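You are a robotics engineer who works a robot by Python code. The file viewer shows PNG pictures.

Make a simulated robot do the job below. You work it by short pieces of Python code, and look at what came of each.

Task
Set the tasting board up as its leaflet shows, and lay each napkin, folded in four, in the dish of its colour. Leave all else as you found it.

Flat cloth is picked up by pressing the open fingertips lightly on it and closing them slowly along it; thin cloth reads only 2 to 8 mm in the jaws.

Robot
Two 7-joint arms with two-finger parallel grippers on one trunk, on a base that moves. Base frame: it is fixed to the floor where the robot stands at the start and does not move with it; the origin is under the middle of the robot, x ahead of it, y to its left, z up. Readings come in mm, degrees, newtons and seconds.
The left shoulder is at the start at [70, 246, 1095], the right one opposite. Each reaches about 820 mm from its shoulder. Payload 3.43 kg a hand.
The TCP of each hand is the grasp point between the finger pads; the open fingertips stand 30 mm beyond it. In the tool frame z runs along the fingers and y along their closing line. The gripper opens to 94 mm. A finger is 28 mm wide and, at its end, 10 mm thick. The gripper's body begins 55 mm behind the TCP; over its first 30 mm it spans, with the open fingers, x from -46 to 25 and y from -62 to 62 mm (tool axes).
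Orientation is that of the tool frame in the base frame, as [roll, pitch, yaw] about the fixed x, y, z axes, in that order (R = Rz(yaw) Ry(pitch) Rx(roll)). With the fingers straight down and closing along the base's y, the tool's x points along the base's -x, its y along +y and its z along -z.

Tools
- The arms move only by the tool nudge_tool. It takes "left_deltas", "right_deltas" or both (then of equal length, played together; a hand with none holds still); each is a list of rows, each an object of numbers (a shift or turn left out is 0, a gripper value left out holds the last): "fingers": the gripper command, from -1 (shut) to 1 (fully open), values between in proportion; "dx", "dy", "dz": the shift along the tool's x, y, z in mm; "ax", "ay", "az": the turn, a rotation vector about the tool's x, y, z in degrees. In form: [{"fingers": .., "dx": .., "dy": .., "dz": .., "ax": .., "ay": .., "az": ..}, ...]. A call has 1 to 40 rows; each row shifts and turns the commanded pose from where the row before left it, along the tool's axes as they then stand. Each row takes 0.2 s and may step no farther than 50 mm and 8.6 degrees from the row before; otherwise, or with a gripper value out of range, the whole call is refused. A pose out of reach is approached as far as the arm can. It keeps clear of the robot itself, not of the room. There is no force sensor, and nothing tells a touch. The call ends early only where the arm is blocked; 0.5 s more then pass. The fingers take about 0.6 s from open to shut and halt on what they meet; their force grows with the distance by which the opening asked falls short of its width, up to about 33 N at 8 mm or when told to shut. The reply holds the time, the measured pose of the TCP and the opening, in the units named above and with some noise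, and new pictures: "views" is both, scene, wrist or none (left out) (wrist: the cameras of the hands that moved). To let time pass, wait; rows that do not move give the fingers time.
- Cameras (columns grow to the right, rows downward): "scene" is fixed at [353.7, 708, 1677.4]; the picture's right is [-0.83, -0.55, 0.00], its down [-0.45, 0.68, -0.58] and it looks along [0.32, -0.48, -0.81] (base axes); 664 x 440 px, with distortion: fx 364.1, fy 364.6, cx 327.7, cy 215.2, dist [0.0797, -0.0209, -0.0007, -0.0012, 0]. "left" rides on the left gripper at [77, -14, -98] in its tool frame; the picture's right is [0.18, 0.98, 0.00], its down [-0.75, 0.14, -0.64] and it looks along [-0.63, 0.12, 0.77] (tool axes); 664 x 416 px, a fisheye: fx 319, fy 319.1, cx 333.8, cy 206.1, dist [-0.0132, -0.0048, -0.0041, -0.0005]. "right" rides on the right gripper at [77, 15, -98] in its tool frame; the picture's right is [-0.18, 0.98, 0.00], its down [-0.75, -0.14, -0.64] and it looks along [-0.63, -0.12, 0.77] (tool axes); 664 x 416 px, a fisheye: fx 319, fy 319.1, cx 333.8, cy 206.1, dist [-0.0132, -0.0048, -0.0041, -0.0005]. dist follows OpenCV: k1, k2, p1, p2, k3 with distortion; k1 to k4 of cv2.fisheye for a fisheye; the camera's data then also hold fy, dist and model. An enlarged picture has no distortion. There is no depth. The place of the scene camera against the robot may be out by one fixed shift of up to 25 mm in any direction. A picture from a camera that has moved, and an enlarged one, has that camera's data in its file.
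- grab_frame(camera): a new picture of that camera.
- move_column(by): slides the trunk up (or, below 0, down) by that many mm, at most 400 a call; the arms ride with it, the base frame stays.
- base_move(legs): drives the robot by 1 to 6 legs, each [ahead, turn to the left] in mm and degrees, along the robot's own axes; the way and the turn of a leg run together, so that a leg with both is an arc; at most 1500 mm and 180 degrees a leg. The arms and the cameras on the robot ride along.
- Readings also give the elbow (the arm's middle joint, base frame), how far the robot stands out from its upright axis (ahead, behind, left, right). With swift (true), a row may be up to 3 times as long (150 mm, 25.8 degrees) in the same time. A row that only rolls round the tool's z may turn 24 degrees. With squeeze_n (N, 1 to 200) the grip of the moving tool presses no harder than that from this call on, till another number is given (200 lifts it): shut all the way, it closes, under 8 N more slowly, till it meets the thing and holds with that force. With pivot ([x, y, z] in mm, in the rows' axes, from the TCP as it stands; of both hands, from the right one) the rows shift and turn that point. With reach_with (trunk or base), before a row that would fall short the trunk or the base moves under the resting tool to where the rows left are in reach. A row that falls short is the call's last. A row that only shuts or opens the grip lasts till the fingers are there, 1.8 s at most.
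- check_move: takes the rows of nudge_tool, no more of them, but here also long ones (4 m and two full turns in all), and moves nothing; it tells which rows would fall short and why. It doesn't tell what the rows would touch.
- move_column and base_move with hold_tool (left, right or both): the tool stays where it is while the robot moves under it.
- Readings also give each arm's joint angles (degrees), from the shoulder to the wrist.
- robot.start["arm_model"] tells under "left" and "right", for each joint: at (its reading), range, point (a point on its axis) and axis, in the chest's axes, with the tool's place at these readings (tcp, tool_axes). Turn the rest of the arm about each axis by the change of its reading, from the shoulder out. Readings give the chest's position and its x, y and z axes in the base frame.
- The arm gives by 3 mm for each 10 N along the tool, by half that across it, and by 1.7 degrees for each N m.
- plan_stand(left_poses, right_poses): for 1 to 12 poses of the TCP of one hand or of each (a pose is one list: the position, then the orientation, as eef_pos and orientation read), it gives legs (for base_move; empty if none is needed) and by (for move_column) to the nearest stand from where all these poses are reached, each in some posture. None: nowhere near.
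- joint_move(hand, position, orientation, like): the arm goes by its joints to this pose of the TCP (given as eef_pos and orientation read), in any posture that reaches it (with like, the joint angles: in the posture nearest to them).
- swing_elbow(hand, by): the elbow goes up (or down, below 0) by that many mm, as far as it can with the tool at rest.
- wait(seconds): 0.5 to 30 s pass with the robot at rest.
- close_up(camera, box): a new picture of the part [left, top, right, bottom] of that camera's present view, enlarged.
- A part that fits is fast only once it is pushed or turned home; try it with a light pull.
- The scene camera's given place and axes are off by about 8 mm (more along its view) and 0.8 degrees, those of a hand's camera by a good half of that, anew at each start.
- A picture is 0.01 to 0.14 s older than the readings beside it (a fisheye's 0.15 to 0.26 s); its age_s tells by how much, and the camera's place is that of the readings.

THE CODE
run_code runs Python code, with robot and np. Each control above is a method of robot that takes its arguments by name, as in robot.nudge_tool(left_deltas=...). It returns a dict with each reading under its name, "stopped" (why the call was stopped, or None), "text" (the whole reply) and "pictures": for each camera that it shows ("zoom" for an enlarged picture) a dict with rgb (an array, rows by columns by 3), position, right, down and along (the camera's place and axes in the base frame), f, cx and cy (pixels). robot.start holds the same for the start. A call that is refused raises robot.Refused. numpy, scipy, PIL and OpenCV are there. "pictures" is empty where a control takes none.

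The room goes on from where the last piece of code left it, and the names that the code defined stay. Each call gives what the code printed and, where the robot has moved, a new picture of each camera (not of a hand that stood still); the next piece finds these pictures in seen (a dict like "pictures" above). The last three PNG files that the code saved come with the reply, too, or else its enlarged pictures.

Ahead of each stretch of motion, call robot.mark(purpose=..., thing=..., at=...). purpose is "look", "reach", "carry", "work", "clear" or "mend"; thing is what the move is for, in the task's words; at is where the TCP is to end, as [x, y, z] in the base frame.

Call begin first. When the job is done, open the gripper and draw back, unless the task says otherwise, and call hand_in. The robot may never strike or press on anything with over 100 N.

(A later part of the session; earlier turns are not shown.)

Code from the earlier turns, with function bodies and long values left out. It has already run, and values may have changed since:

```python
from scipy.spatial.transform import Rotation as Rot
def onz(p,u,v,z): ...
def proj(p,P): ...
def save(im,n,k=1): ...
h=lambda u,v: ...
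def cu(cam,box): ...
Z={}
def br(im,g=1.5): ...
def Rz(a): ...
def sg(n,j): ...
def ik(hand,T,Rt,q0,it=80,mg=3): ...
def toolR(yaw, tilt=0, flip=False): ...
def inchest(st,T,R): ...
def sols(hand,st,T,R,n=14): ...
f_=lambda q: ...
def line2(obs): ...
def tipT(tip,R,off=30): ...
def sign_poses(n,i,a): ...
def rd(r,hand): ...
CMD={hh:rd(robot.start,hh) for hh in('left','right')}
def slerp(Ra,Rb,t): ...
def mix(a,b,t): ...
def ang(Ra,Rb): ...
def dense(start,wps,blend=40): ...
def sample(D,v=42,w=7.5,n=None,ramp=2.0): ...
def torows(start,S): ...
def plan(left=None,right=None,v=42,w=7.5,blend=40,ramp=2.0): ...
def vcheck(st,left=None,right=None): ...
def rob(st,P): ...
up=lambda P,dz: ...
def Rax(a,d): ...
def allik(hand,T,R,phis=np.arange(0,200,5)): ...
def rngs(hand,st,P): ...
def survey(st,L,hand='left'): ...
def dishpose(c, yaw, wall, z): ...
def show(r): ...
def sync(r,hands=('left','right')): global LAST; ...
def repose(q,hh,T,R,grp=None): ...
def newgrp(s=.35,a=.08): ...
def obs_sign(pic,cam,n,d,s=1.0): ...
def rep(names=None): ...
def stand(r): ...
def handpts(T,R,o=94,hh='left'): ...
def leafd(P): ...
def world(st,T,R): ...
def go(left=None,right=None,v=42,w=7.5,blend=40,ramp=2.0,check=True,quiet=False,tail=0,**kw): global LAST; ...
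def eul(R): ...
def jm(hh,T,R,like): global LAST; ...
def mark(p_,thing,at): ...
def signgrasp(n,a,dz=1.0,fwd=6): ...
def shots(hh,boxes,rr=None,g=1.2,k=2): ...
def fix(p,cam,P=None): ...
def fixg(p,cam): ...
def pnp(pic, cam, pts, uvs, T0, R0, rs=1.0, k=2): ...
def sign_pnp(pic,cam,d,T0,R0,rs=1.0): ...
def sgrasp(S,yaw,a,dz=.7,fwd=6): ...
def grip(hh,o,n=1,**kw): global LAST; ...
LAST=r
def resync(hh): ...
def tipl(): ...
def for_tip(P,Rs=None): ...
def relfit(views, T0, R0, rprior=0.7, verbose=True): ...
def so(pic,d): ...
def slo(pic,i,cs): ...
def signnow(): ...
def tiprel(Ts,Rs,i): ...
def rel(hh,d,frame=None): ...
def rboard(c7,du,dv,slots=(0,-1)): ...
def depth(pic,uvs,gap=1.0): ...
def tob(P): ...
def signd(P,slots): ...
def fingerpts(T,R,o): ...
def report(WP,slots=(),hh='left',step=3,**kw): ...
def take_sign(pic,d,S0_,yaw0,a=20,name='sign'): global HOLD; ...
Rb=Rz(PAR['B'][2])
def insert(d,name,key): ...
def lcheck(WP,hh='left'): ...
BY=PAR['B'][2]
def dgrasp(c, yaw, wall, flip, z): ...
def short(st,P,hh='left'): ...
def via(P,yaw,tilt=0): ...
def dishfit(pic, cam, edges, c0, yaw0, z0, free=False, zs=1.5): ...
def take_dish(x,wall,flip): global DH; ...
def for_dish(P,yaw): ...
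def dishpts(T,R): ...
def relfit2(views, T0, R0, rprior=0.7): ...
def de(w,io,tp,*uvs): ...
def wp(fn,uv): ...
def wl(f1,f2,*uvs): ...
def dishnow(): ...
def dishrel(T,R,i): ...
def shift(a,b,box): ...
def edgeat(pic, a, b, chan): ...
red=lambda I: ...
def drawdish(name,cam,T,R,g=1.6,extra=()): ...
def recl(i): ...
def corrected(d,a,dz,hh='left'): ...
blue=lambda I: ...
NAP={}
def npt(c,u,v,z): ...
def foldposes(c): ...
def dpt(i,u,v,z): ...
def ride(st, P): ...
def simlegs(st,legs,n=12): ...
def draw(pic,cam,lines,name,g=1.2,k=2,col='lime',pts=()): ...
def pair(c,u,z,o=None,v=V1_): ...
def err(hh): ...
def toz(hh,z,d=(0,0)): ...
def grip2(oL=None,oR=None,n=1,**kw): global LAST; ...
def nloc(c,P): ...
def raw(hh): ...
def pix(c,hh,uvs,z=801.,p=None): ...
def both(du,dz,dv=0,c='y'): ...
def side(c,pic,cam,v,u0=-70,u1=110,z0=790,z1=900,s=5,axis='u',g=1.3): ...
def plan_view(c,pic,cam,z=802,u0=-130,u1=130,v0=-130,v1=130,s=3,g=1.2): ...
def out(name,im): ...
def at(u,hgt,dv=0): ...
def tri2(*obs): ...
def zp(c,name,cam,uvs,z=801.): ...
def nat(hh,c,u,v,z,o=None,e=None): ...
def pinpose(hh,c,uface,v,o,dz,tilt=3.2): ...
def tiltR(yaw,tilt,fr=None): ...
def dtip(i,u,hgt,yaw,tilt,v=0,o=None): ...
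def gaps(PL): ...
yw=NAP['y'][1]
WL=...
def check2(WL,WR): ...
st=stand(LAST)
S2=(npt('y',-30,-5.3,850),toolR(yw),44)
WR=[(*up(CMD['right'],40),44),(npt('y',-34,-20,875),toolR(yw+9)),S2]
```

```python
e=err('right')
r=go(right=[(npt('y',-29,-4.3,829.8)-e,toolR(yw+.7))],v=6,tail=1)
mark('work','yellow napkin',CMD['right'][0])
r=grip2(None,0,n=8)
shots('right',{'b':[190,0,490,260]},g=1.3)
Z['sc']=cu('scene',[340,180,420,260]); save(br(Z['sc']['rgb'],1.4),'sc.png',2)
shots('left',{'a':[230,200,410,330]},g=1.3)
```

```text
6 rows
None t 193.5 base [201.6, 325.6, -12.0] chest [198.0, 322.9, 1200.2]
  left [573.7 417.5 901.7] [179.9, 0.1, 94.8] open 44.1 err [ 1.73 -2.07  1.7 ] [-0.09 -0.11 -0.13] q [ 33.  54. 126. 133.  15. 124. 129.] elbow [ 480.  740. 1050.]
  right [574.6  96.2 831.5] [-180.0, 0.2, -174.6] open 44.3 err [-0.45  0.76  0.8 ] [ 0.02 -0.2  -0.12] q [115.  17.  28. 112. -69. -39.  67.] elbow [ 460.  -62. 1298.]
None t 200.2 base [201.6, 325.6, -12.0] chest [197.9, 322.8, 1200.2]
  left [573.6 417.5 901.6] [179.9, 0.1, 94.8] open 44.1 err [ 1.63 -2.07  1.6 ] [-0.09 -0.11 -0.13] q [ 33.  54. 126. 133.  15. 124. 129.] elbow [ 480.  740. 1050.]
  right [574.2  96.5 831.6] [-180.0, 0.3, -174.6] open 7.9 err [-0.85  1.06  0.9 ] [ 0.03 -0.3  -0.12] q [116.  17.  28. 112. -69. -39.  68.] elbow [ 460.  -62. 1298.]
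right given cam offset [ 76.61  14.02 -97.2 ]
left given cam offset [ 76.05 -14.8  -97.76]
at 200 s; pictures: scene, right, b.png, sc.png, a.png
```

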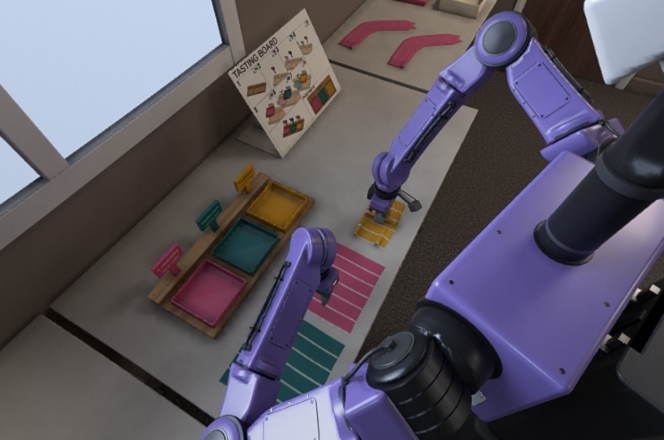

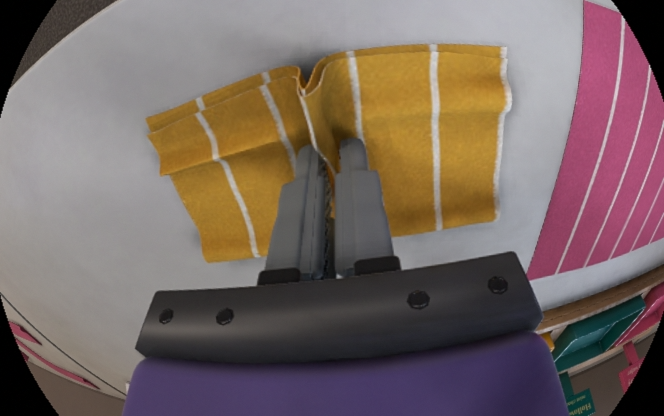

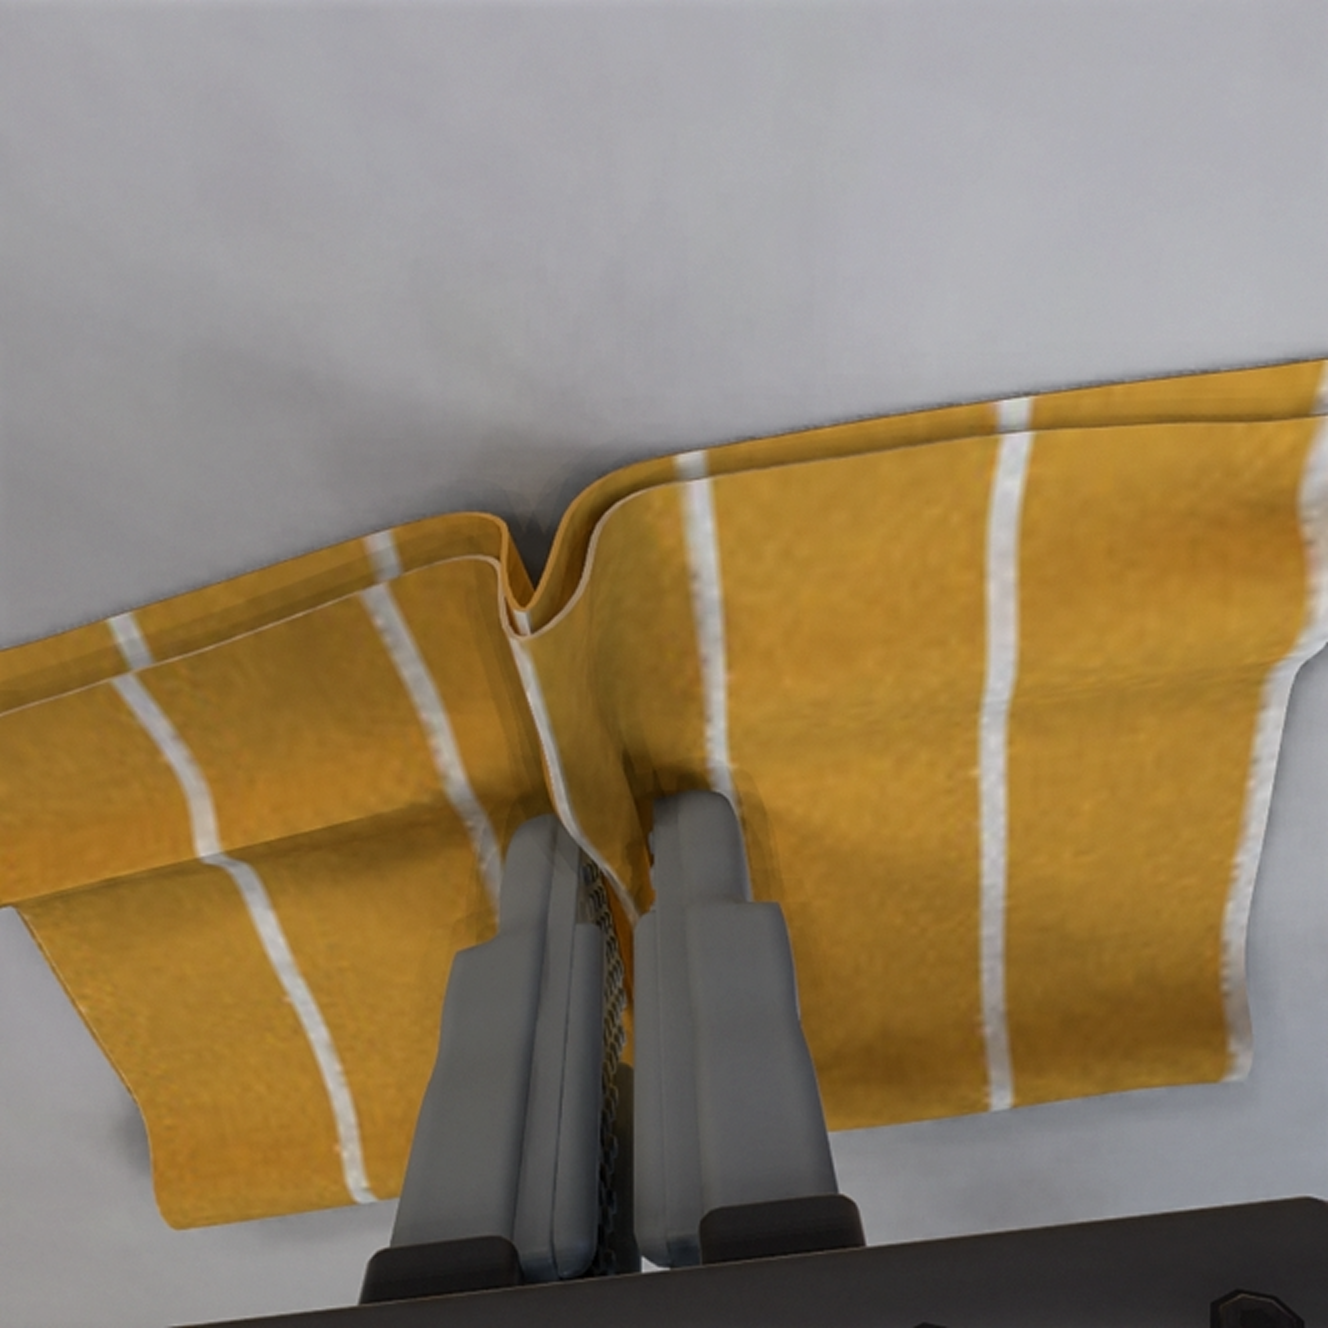

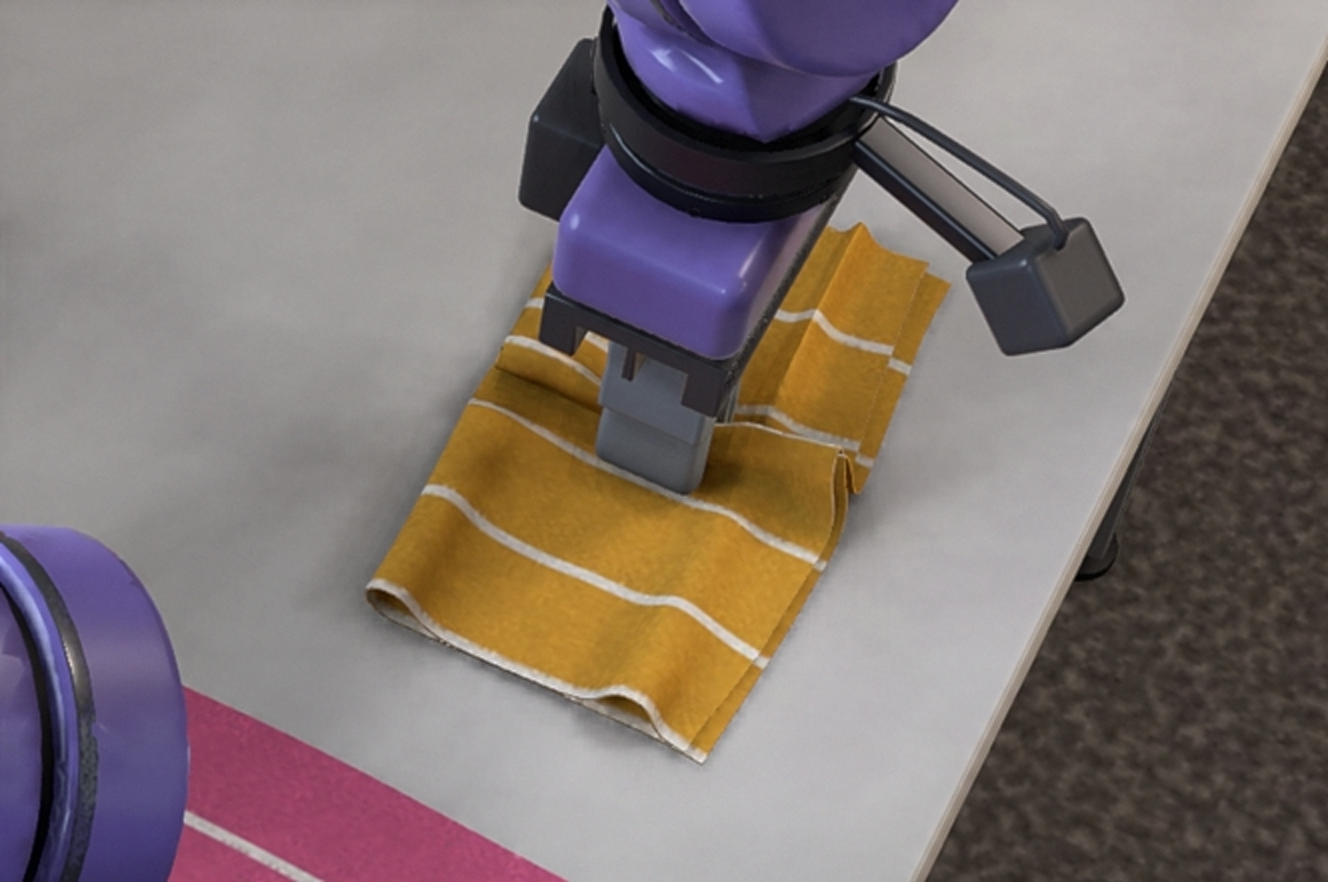

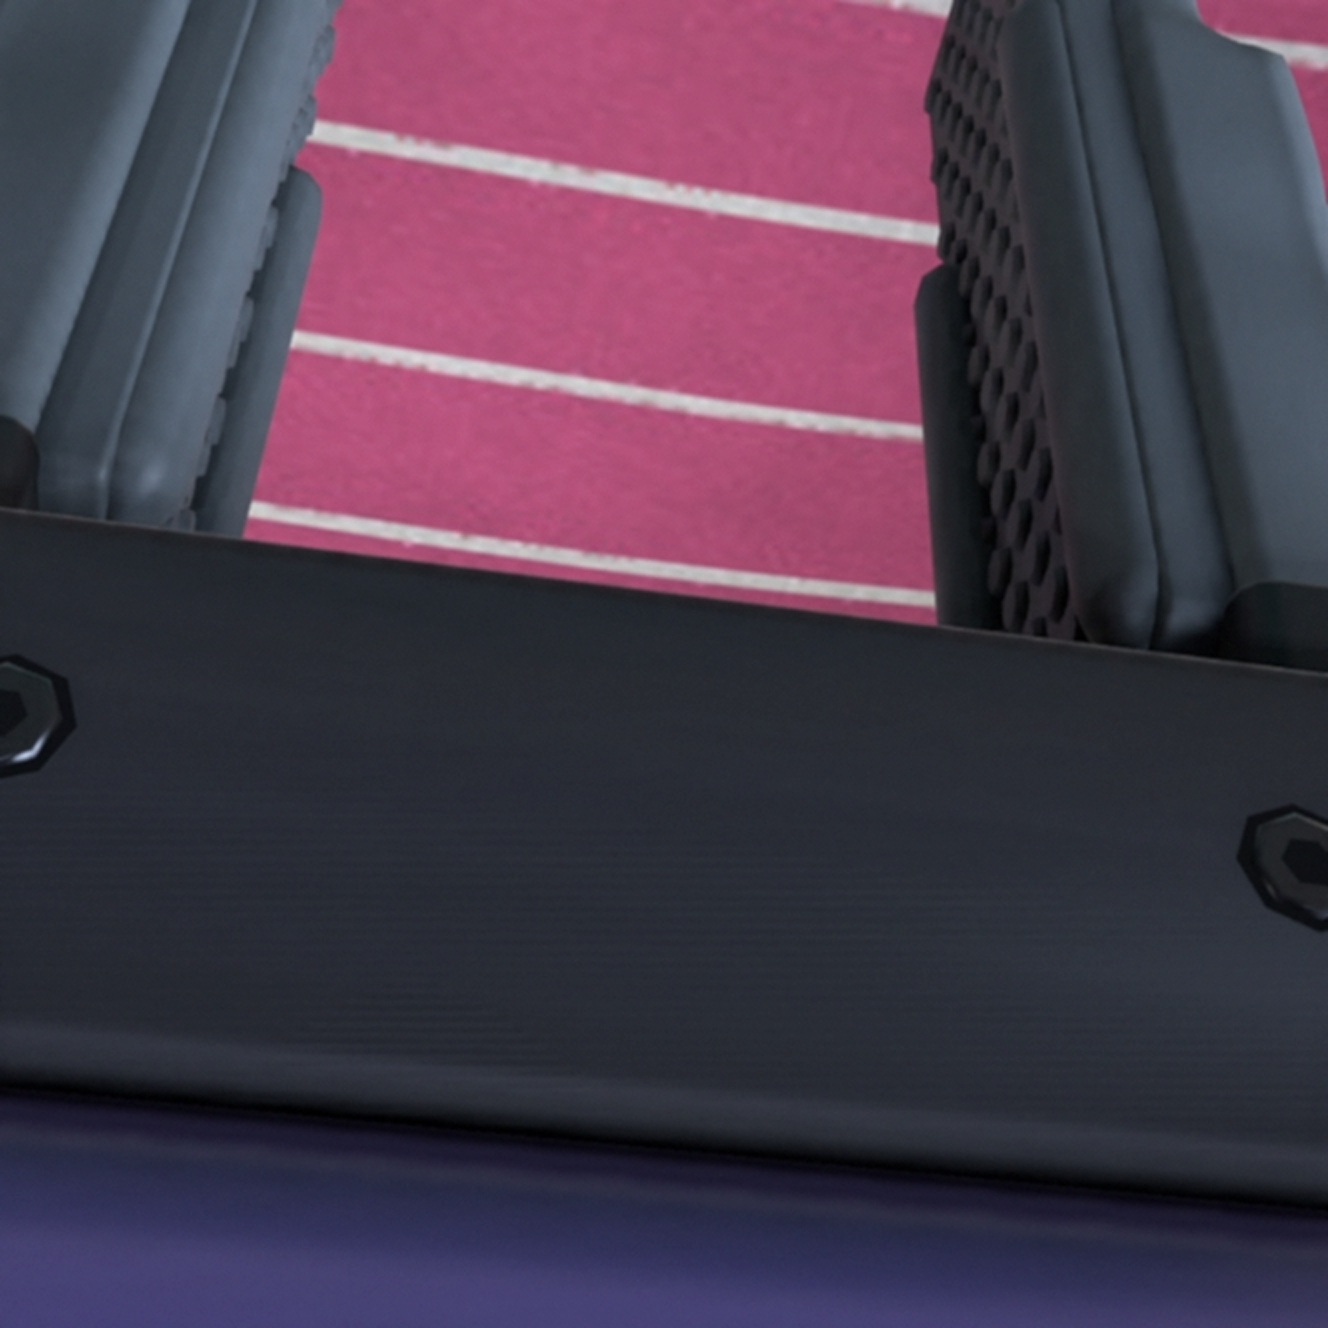

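```python
mark('carry','yellow napkin',dtip(-1,-30,10,90,30)[0])
c0=CMD['right']
r=go(right=[up(c0,75),(c0[0]+[25,10,128],toolR(yw+25))],v=22,blend=30,ramp=2,tail=2)
shots('right',{'b':[190,0,490,260]},g=1.3)
Z['sc']=cu('scene',[330,150,430,260]); save(br(Z['sc']['rgb'],1.4),'sc.png',2)
```

```text
11 rows
None t 202.8 base [201.6, 325.6, -12.0] chest [197.4, 322.1, 1200.5]
  left [573.7 417.3 901.6] [179.9, 0.1, 94.8] open 44.1 err [ 1.73 -2.27  1.6 ] [-0.09 -0.11 -0.13] q [ 33.  54. 126. 133.  15. 124. 130.] elbow [ 478.  739. 1050.]
  right [598.8 106.4 958.5] [179.9, 0.1, -150.1] open 2.6 err [-1.25  0.96 -0.2 ] [ 0.14 -0.04  0.08] q [127.  27.  40. 115. -50. -61.  39.] elbow [ 411.  -93. 1345.]
right given cam offset [ 77.39  13.74 -99.41]
at 204 s; pictures: scene, right, b.png, sc.png
```

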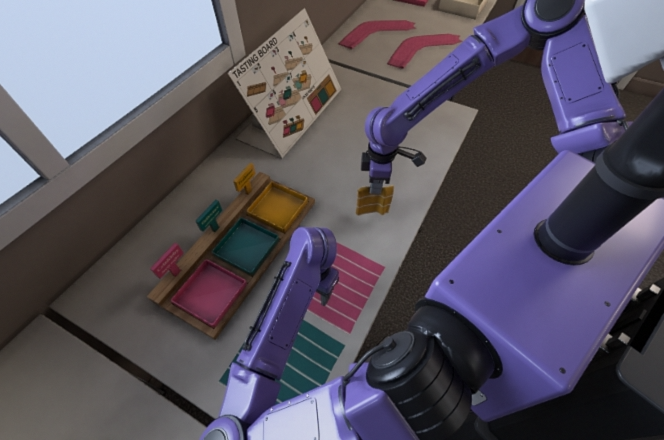

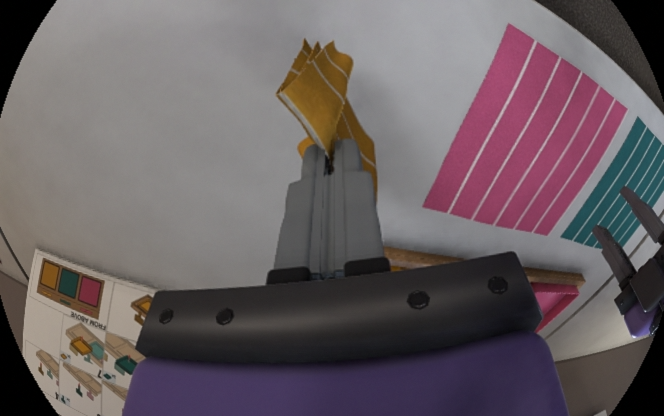

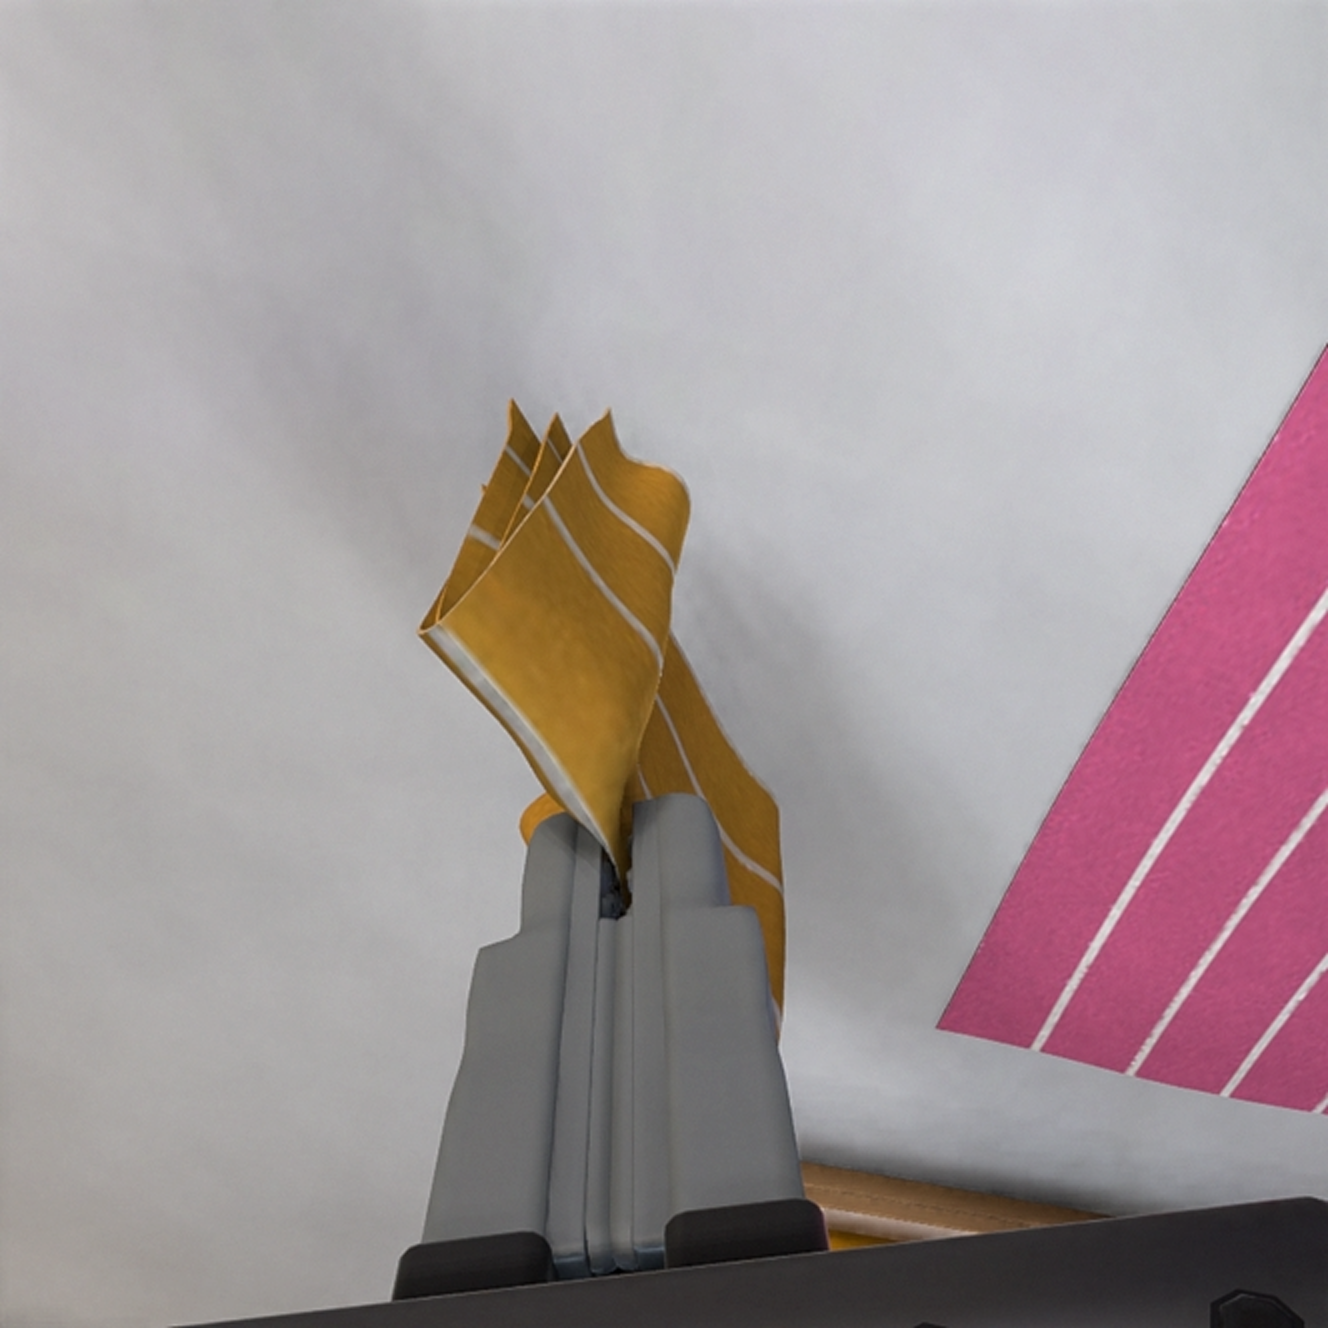

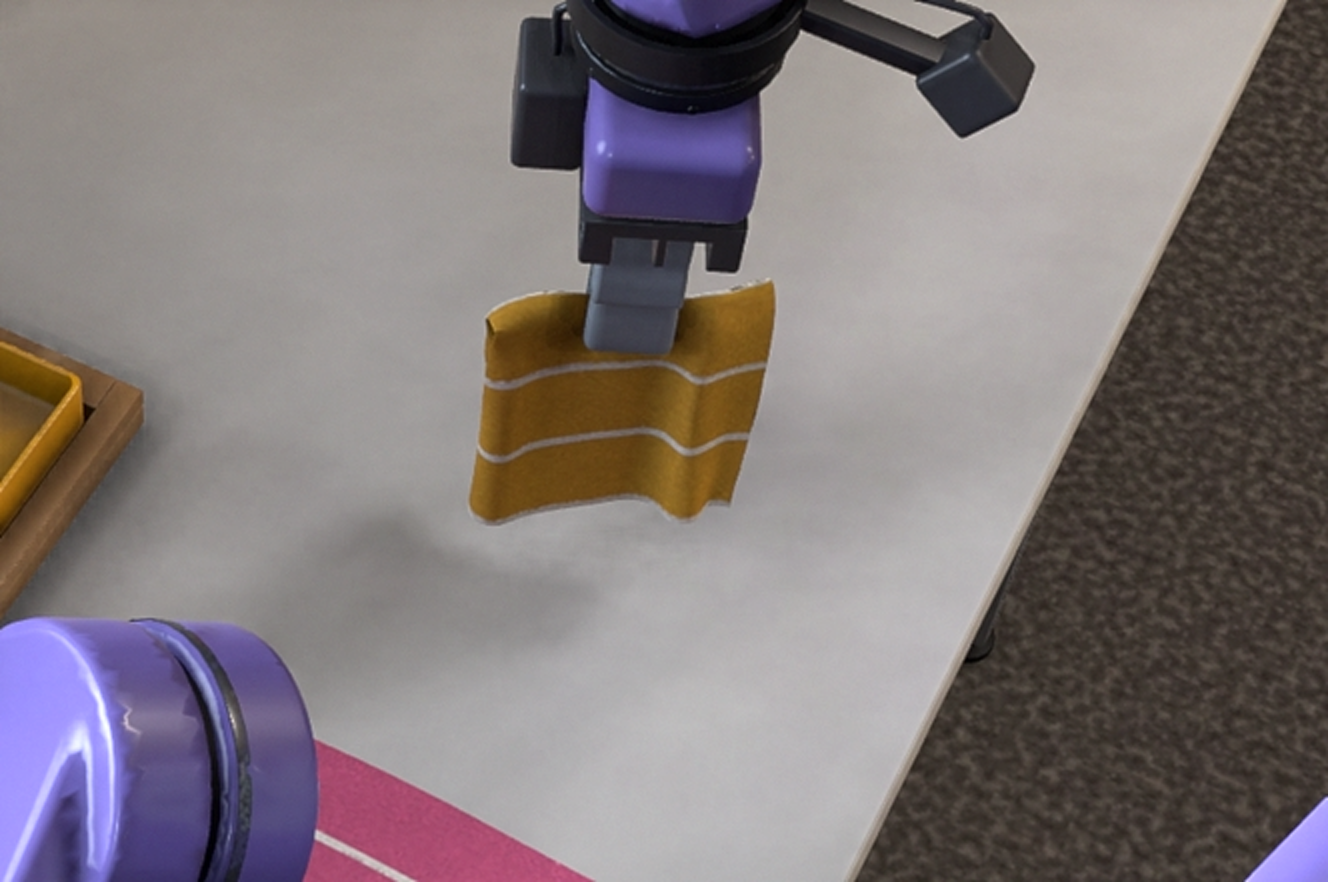

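```python
A1=dtip(-1,25,114,90,25)
WR=[(np.array([730.,180,966]),tiltR(62,12)),A1]
report(WR,(1,0,-1),'right',v=34,blend=60,ramp=3)
r=go(right=WR,v=34,blend=60,ramp=4,tail=3)
shots('right',{'b':[150,0,490,290]},g=1.3)
Z['sc']=cu('scene',[235,140,335,250]); save(br(Z['sc']['rgb'],1.4),'sc.png',2)
shots('left',{'a':[450,220,600,370]},g=1.3)
```

```text
12 every row is in reach
   [606. 109. 959.] leaf 360 low 929 signs 308.7
   [666. 143. 962.] leaf 321 low 931 signs 240.3
   [744. 187. 964.] leaf 272 low 931 signs 174.9
   [827. 230. 957.] leaf 228 low 925 signs 88.0
16 rows
None t 207.0 base [201.6, 325.6, -12.0] chest [197.1, 322.0, 1203.3]
  left [574.1 417.4 902. ] [179.9, 0.1, 94.8] open 44.1 err [ 2.13 -2.17  2.  ] [-0.09 -0.11 -0.13] q [ 33.  54. 126. 133.  15. 124. 130.] elbow [ 479.  737. 1052.]
  right [849.3 241.  953.6] [-155.1, 0.1, -84.6] open 2.6 err [-0.68 -1.01 -1.59] [ 0.09  0.11 -0.15] q [ 98.  -4.  60.  54. -66. -59. -32.] elbow [ 506.   53. 1223.]
right given cam offset [ 76.37  13.72 -97.36]
left given cam offset [ 77.4  -16.5  -98.06]
at 208 s; pictures: scene, right, b.png, sc.png, a.png
```

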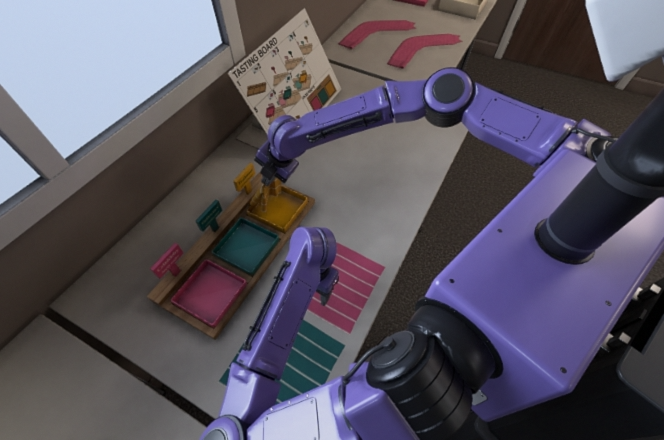

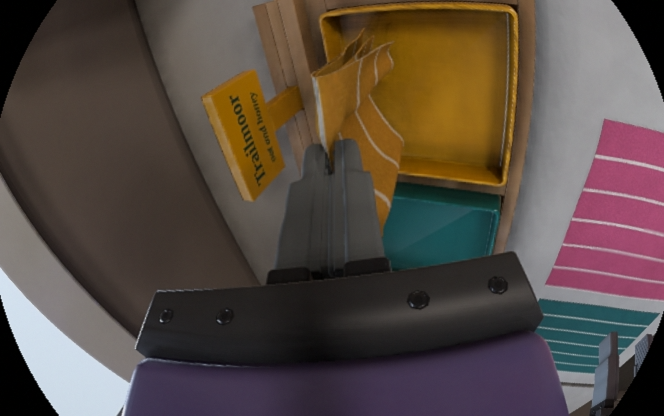

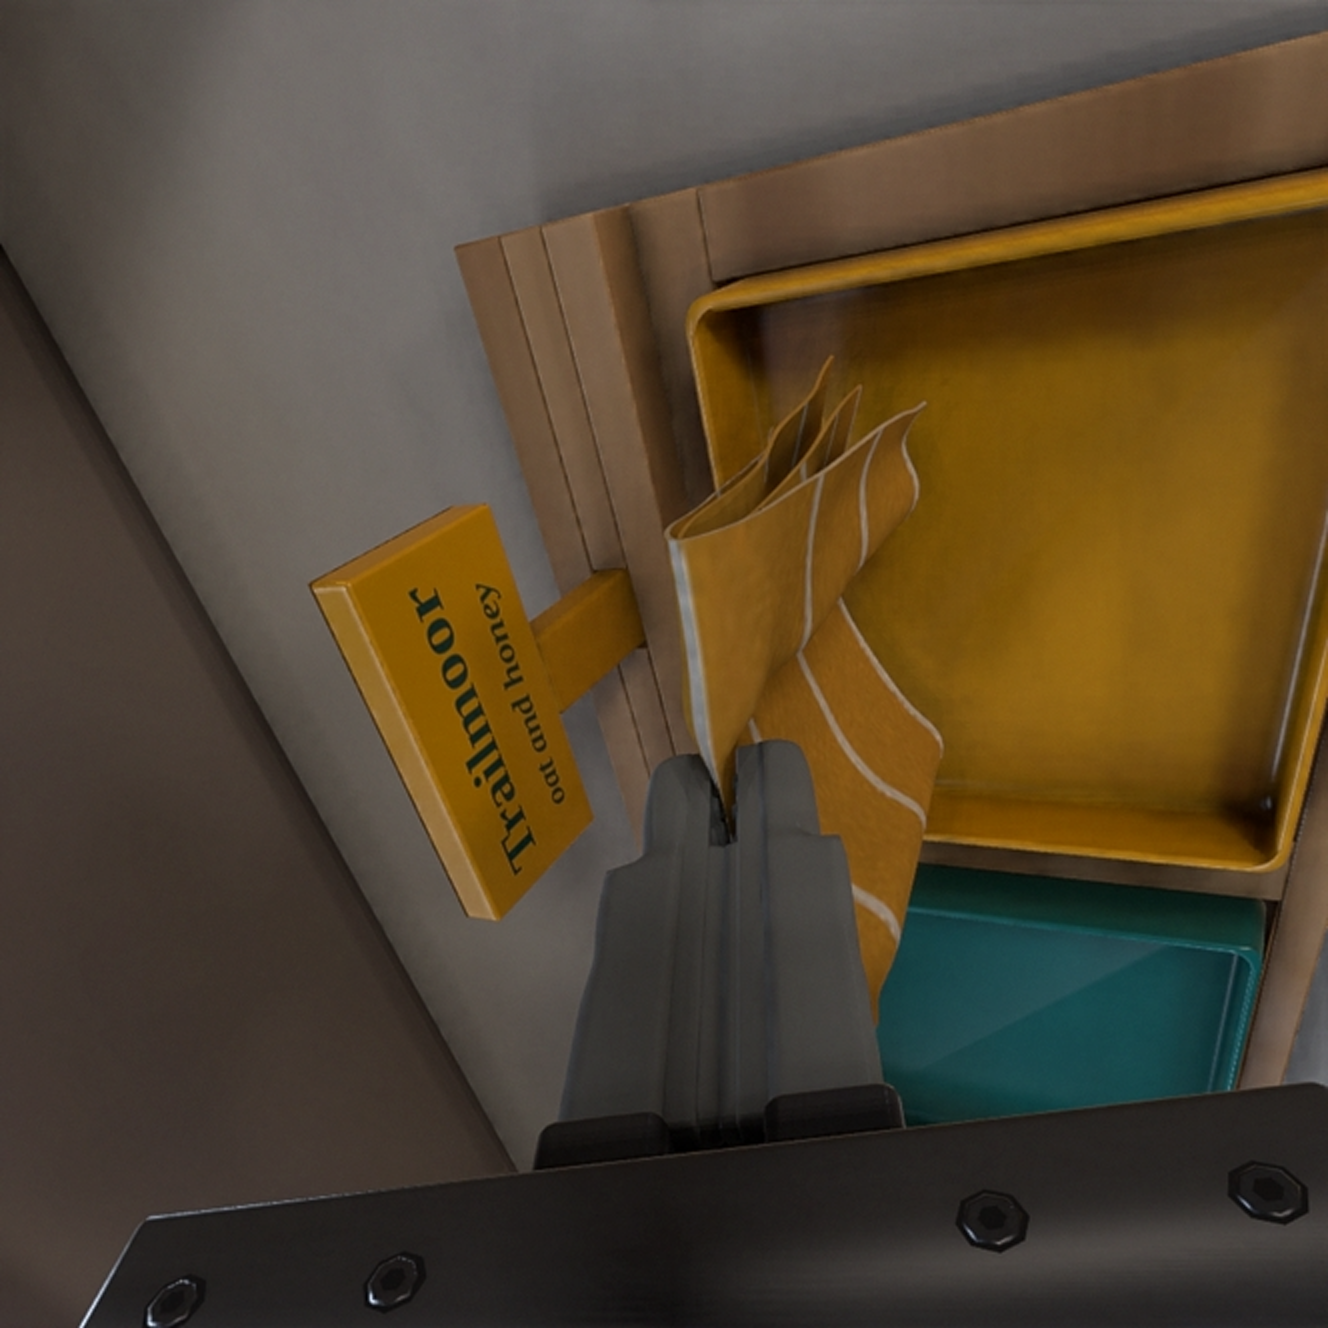

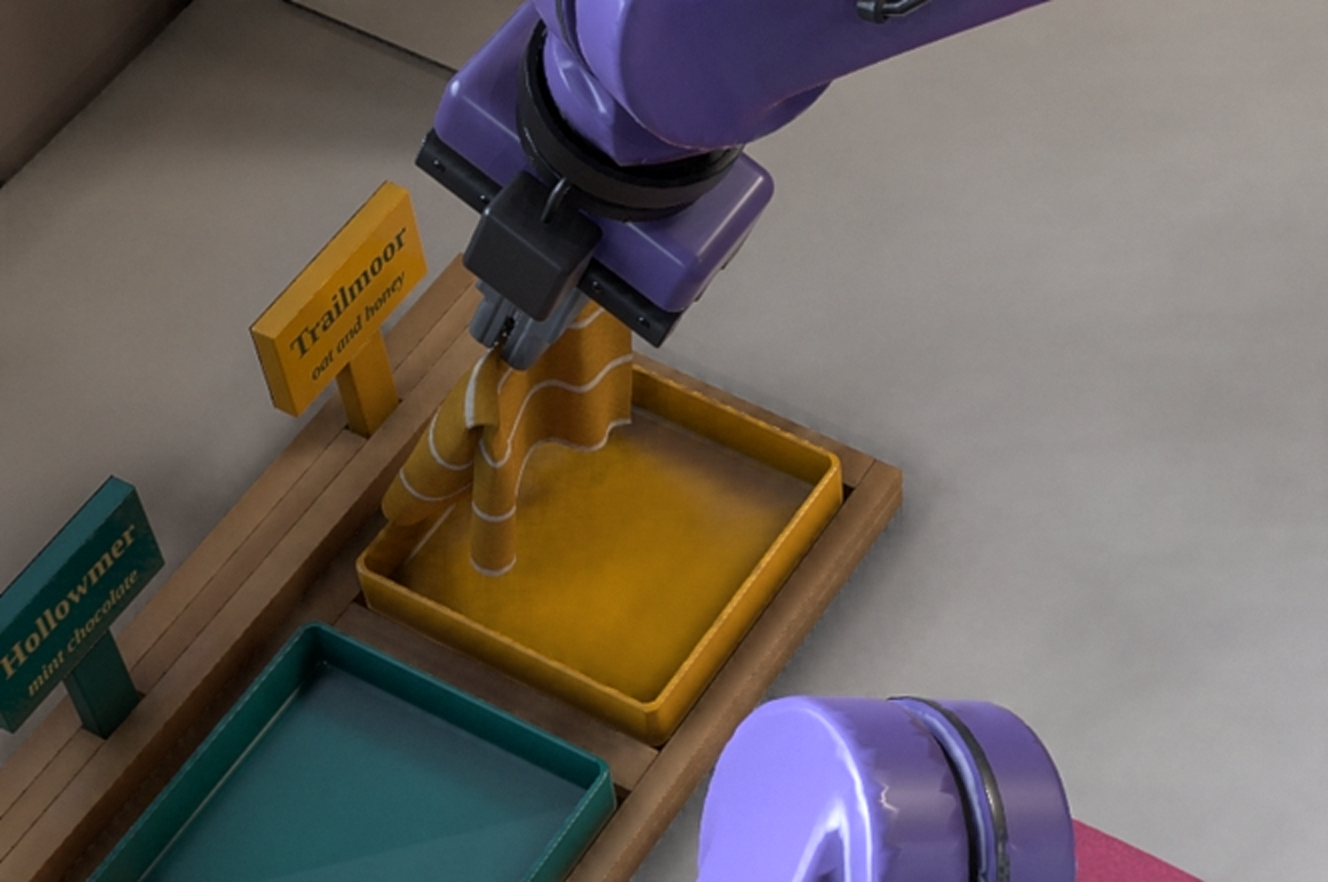

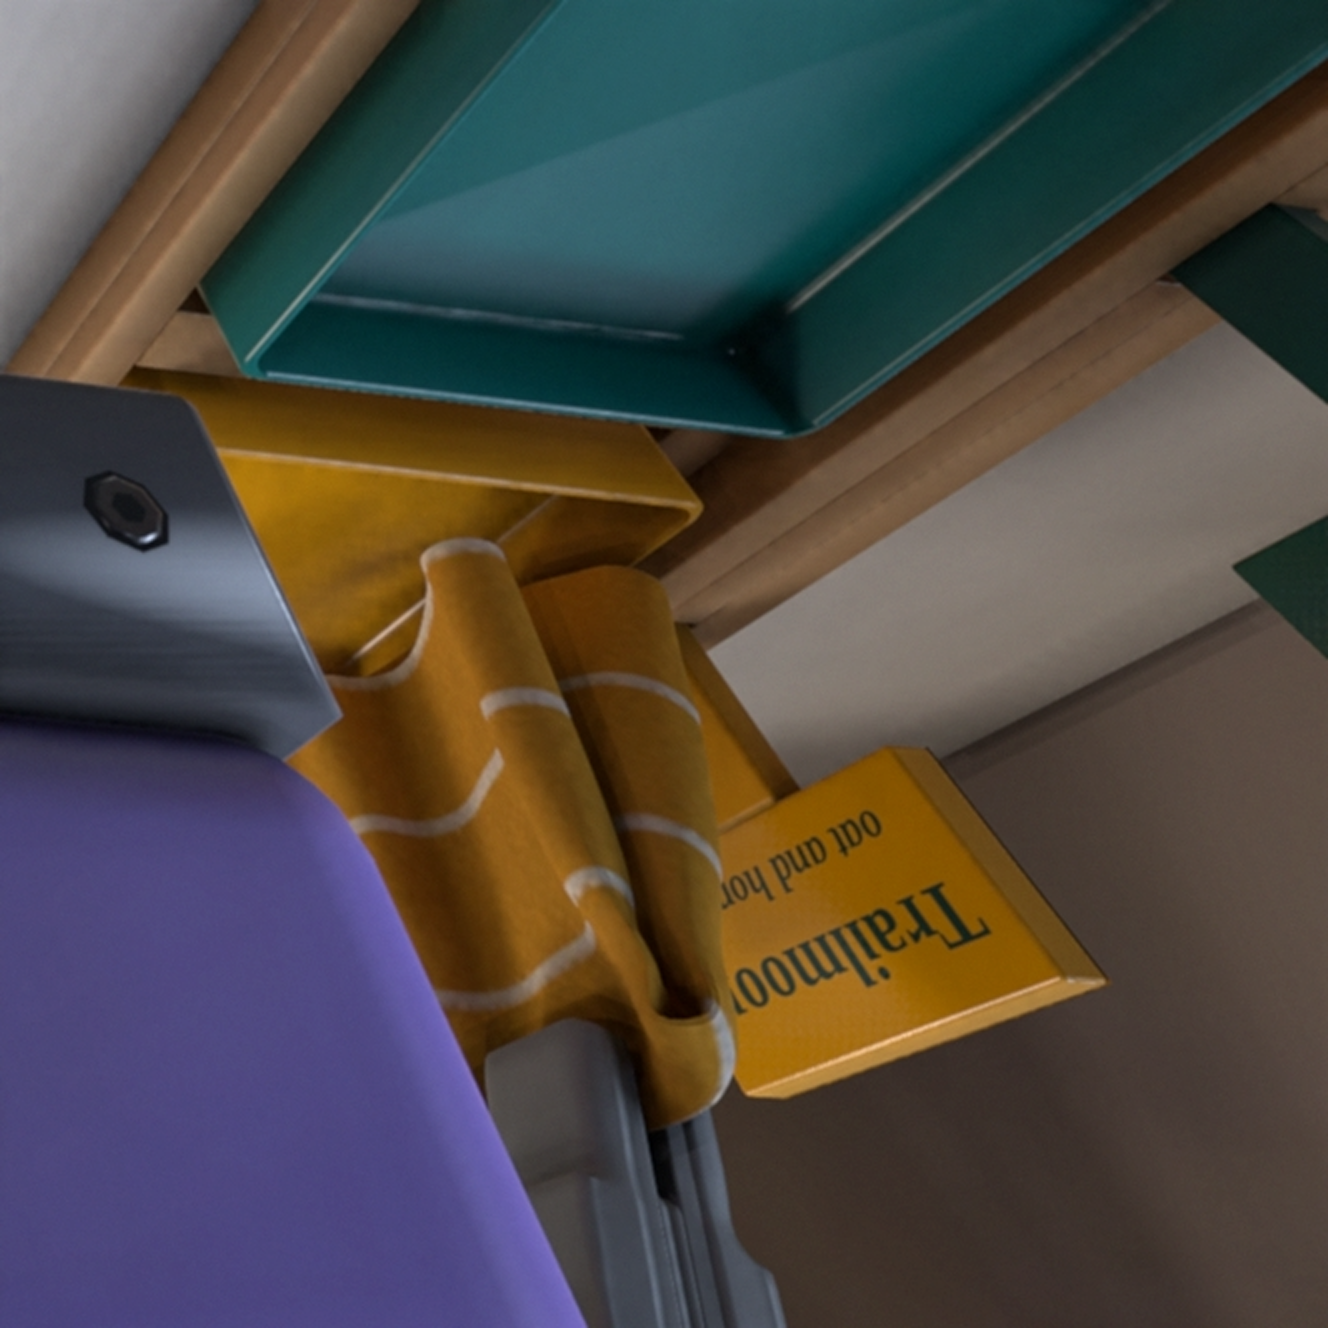

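```python
def dloc(i,P): return (Rb.T@(np.array(P)-dpt(i,0,0,814))).round(1)
for nm,obs in [('near tube',[(Z['sc'],'scene',(494,573)),(Z['a'],'left',(462,539))]),('far tube',[(Z['sc'],'scene',(398,521)),(Z['a'],'left',(620,567))]),('open corner',[(Z['sc'],'scene',(631,420)),(Z['b'],'right',(926,403))]),('rim corner',[(Z['sc'],'scene',(358,565)),(Z['a'],'left',(700,510))])]:
    P,e=tri2(*obs); print(nm,dloc(-1,P),e)
for uv in[(832,356),(861,386),(926,403)]: print(dloc(-1,onz(fix(Z['b'],'right'),*h(*uv),814+36)))
T,R=rd(LAST,'right'); print('tip',dloc(-1,T+R[:,2]*30))
```

```text
near tube [20.4 40.2 21.6] [0.5, 0.5]
far tube [63.3 37.6 22.3] [0.4, 0.4]
open corner [ 15.3 -41.6  23.6] [0.5, 0.5]
rim corner [64.7 60.8 21.7] [0.1, 0.1]
[ 29.4 -53.5  36. ]
[ 24.3 -48.   36. ]
[ 12.1 -43.9  36. ]
tip [ 24.2  -0.9 112.4]
at 208 s; pictures: none, as the robot has not moved
```

```python
eR=np.array([-.6,-.5,-1.])
def dt(i,u,hgt,tilt,v=0,o=None,yaw=90,e=None):
    P=dtip(i,u,hgt,yaw,tilt,v,o); return (P[0]-(eR if e is None else e),P[1],o)
WR=[dt(-1,50,108,25,2),dt(-1,55,90,25,2),dt(-1,28,80,26,2),dt(-1,-4,58,28,2)]
report(WR,(1,0,-1),'right',v=14,blend=10,step=2)
r=go(right=WR,v=14,blend=10,ramp=2,tail=2)
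def dlook(i,hh='right'):
    shots(hh,{'b':[150,0,490,290]},g=1.4)
    c=proj(fix(seen['scene'],'scene'),dpt(i,0,0,840)[None])[0]
    Z['sc']=cu('scene',[int(c[0]-50),int(c[1]-52),int(c[0]+50),int(c[1]+48)]); save(br(Z['sc']['rgb'],1.4),'sc.png',2)
dlook(-1); shots('left',{'a':[440,220,590,370]},g=1.3)
```

```text
10 every row is in reach
   [854. 243. 954.] leaf 219 low 922 signs 59.6
   [876. 247. 946.] leaf 208 low 914 signs 36.8
   [867. 246. 927.] leaf 207 low 895 signs 45.3
   [844. 244. 916.] leaf 214 low 883 signs 68.0
   [824. 242. 902.] leaf 220 low 870 signs 87.3
12 rows
None t 210.3 base [201.6, 325.6, -12.0] chest [197.4, 322.2, 1199.6]
  left [574.1 417.9 901.5] [179.9, 0.1, 94.8] open 44.1 err [ 2.13 -1.67  1.5 ] [-0.09 -0.11 -0.13] q [ 33.  54. 126. 133.  15. 124. 129.] elbow [ 476.  738. 1049.]
  right [819.5 242.  898.2] [-152.4, -0.2, -84.3] open 2.6 err [-0.63  0.44 -1.29] [-0.24  0.38  0.15] q [ 98.  -2.  52.  65. -78. -48. -20.] elbow [ 501.   38. 1220.]
right given cam offset [ 78.07  14.79 -97.58]
left given cam offset [ 76.9  -16.54 -98.56]
at 210 s; pictures: scene, right, b.png, sc.png, a.png
```

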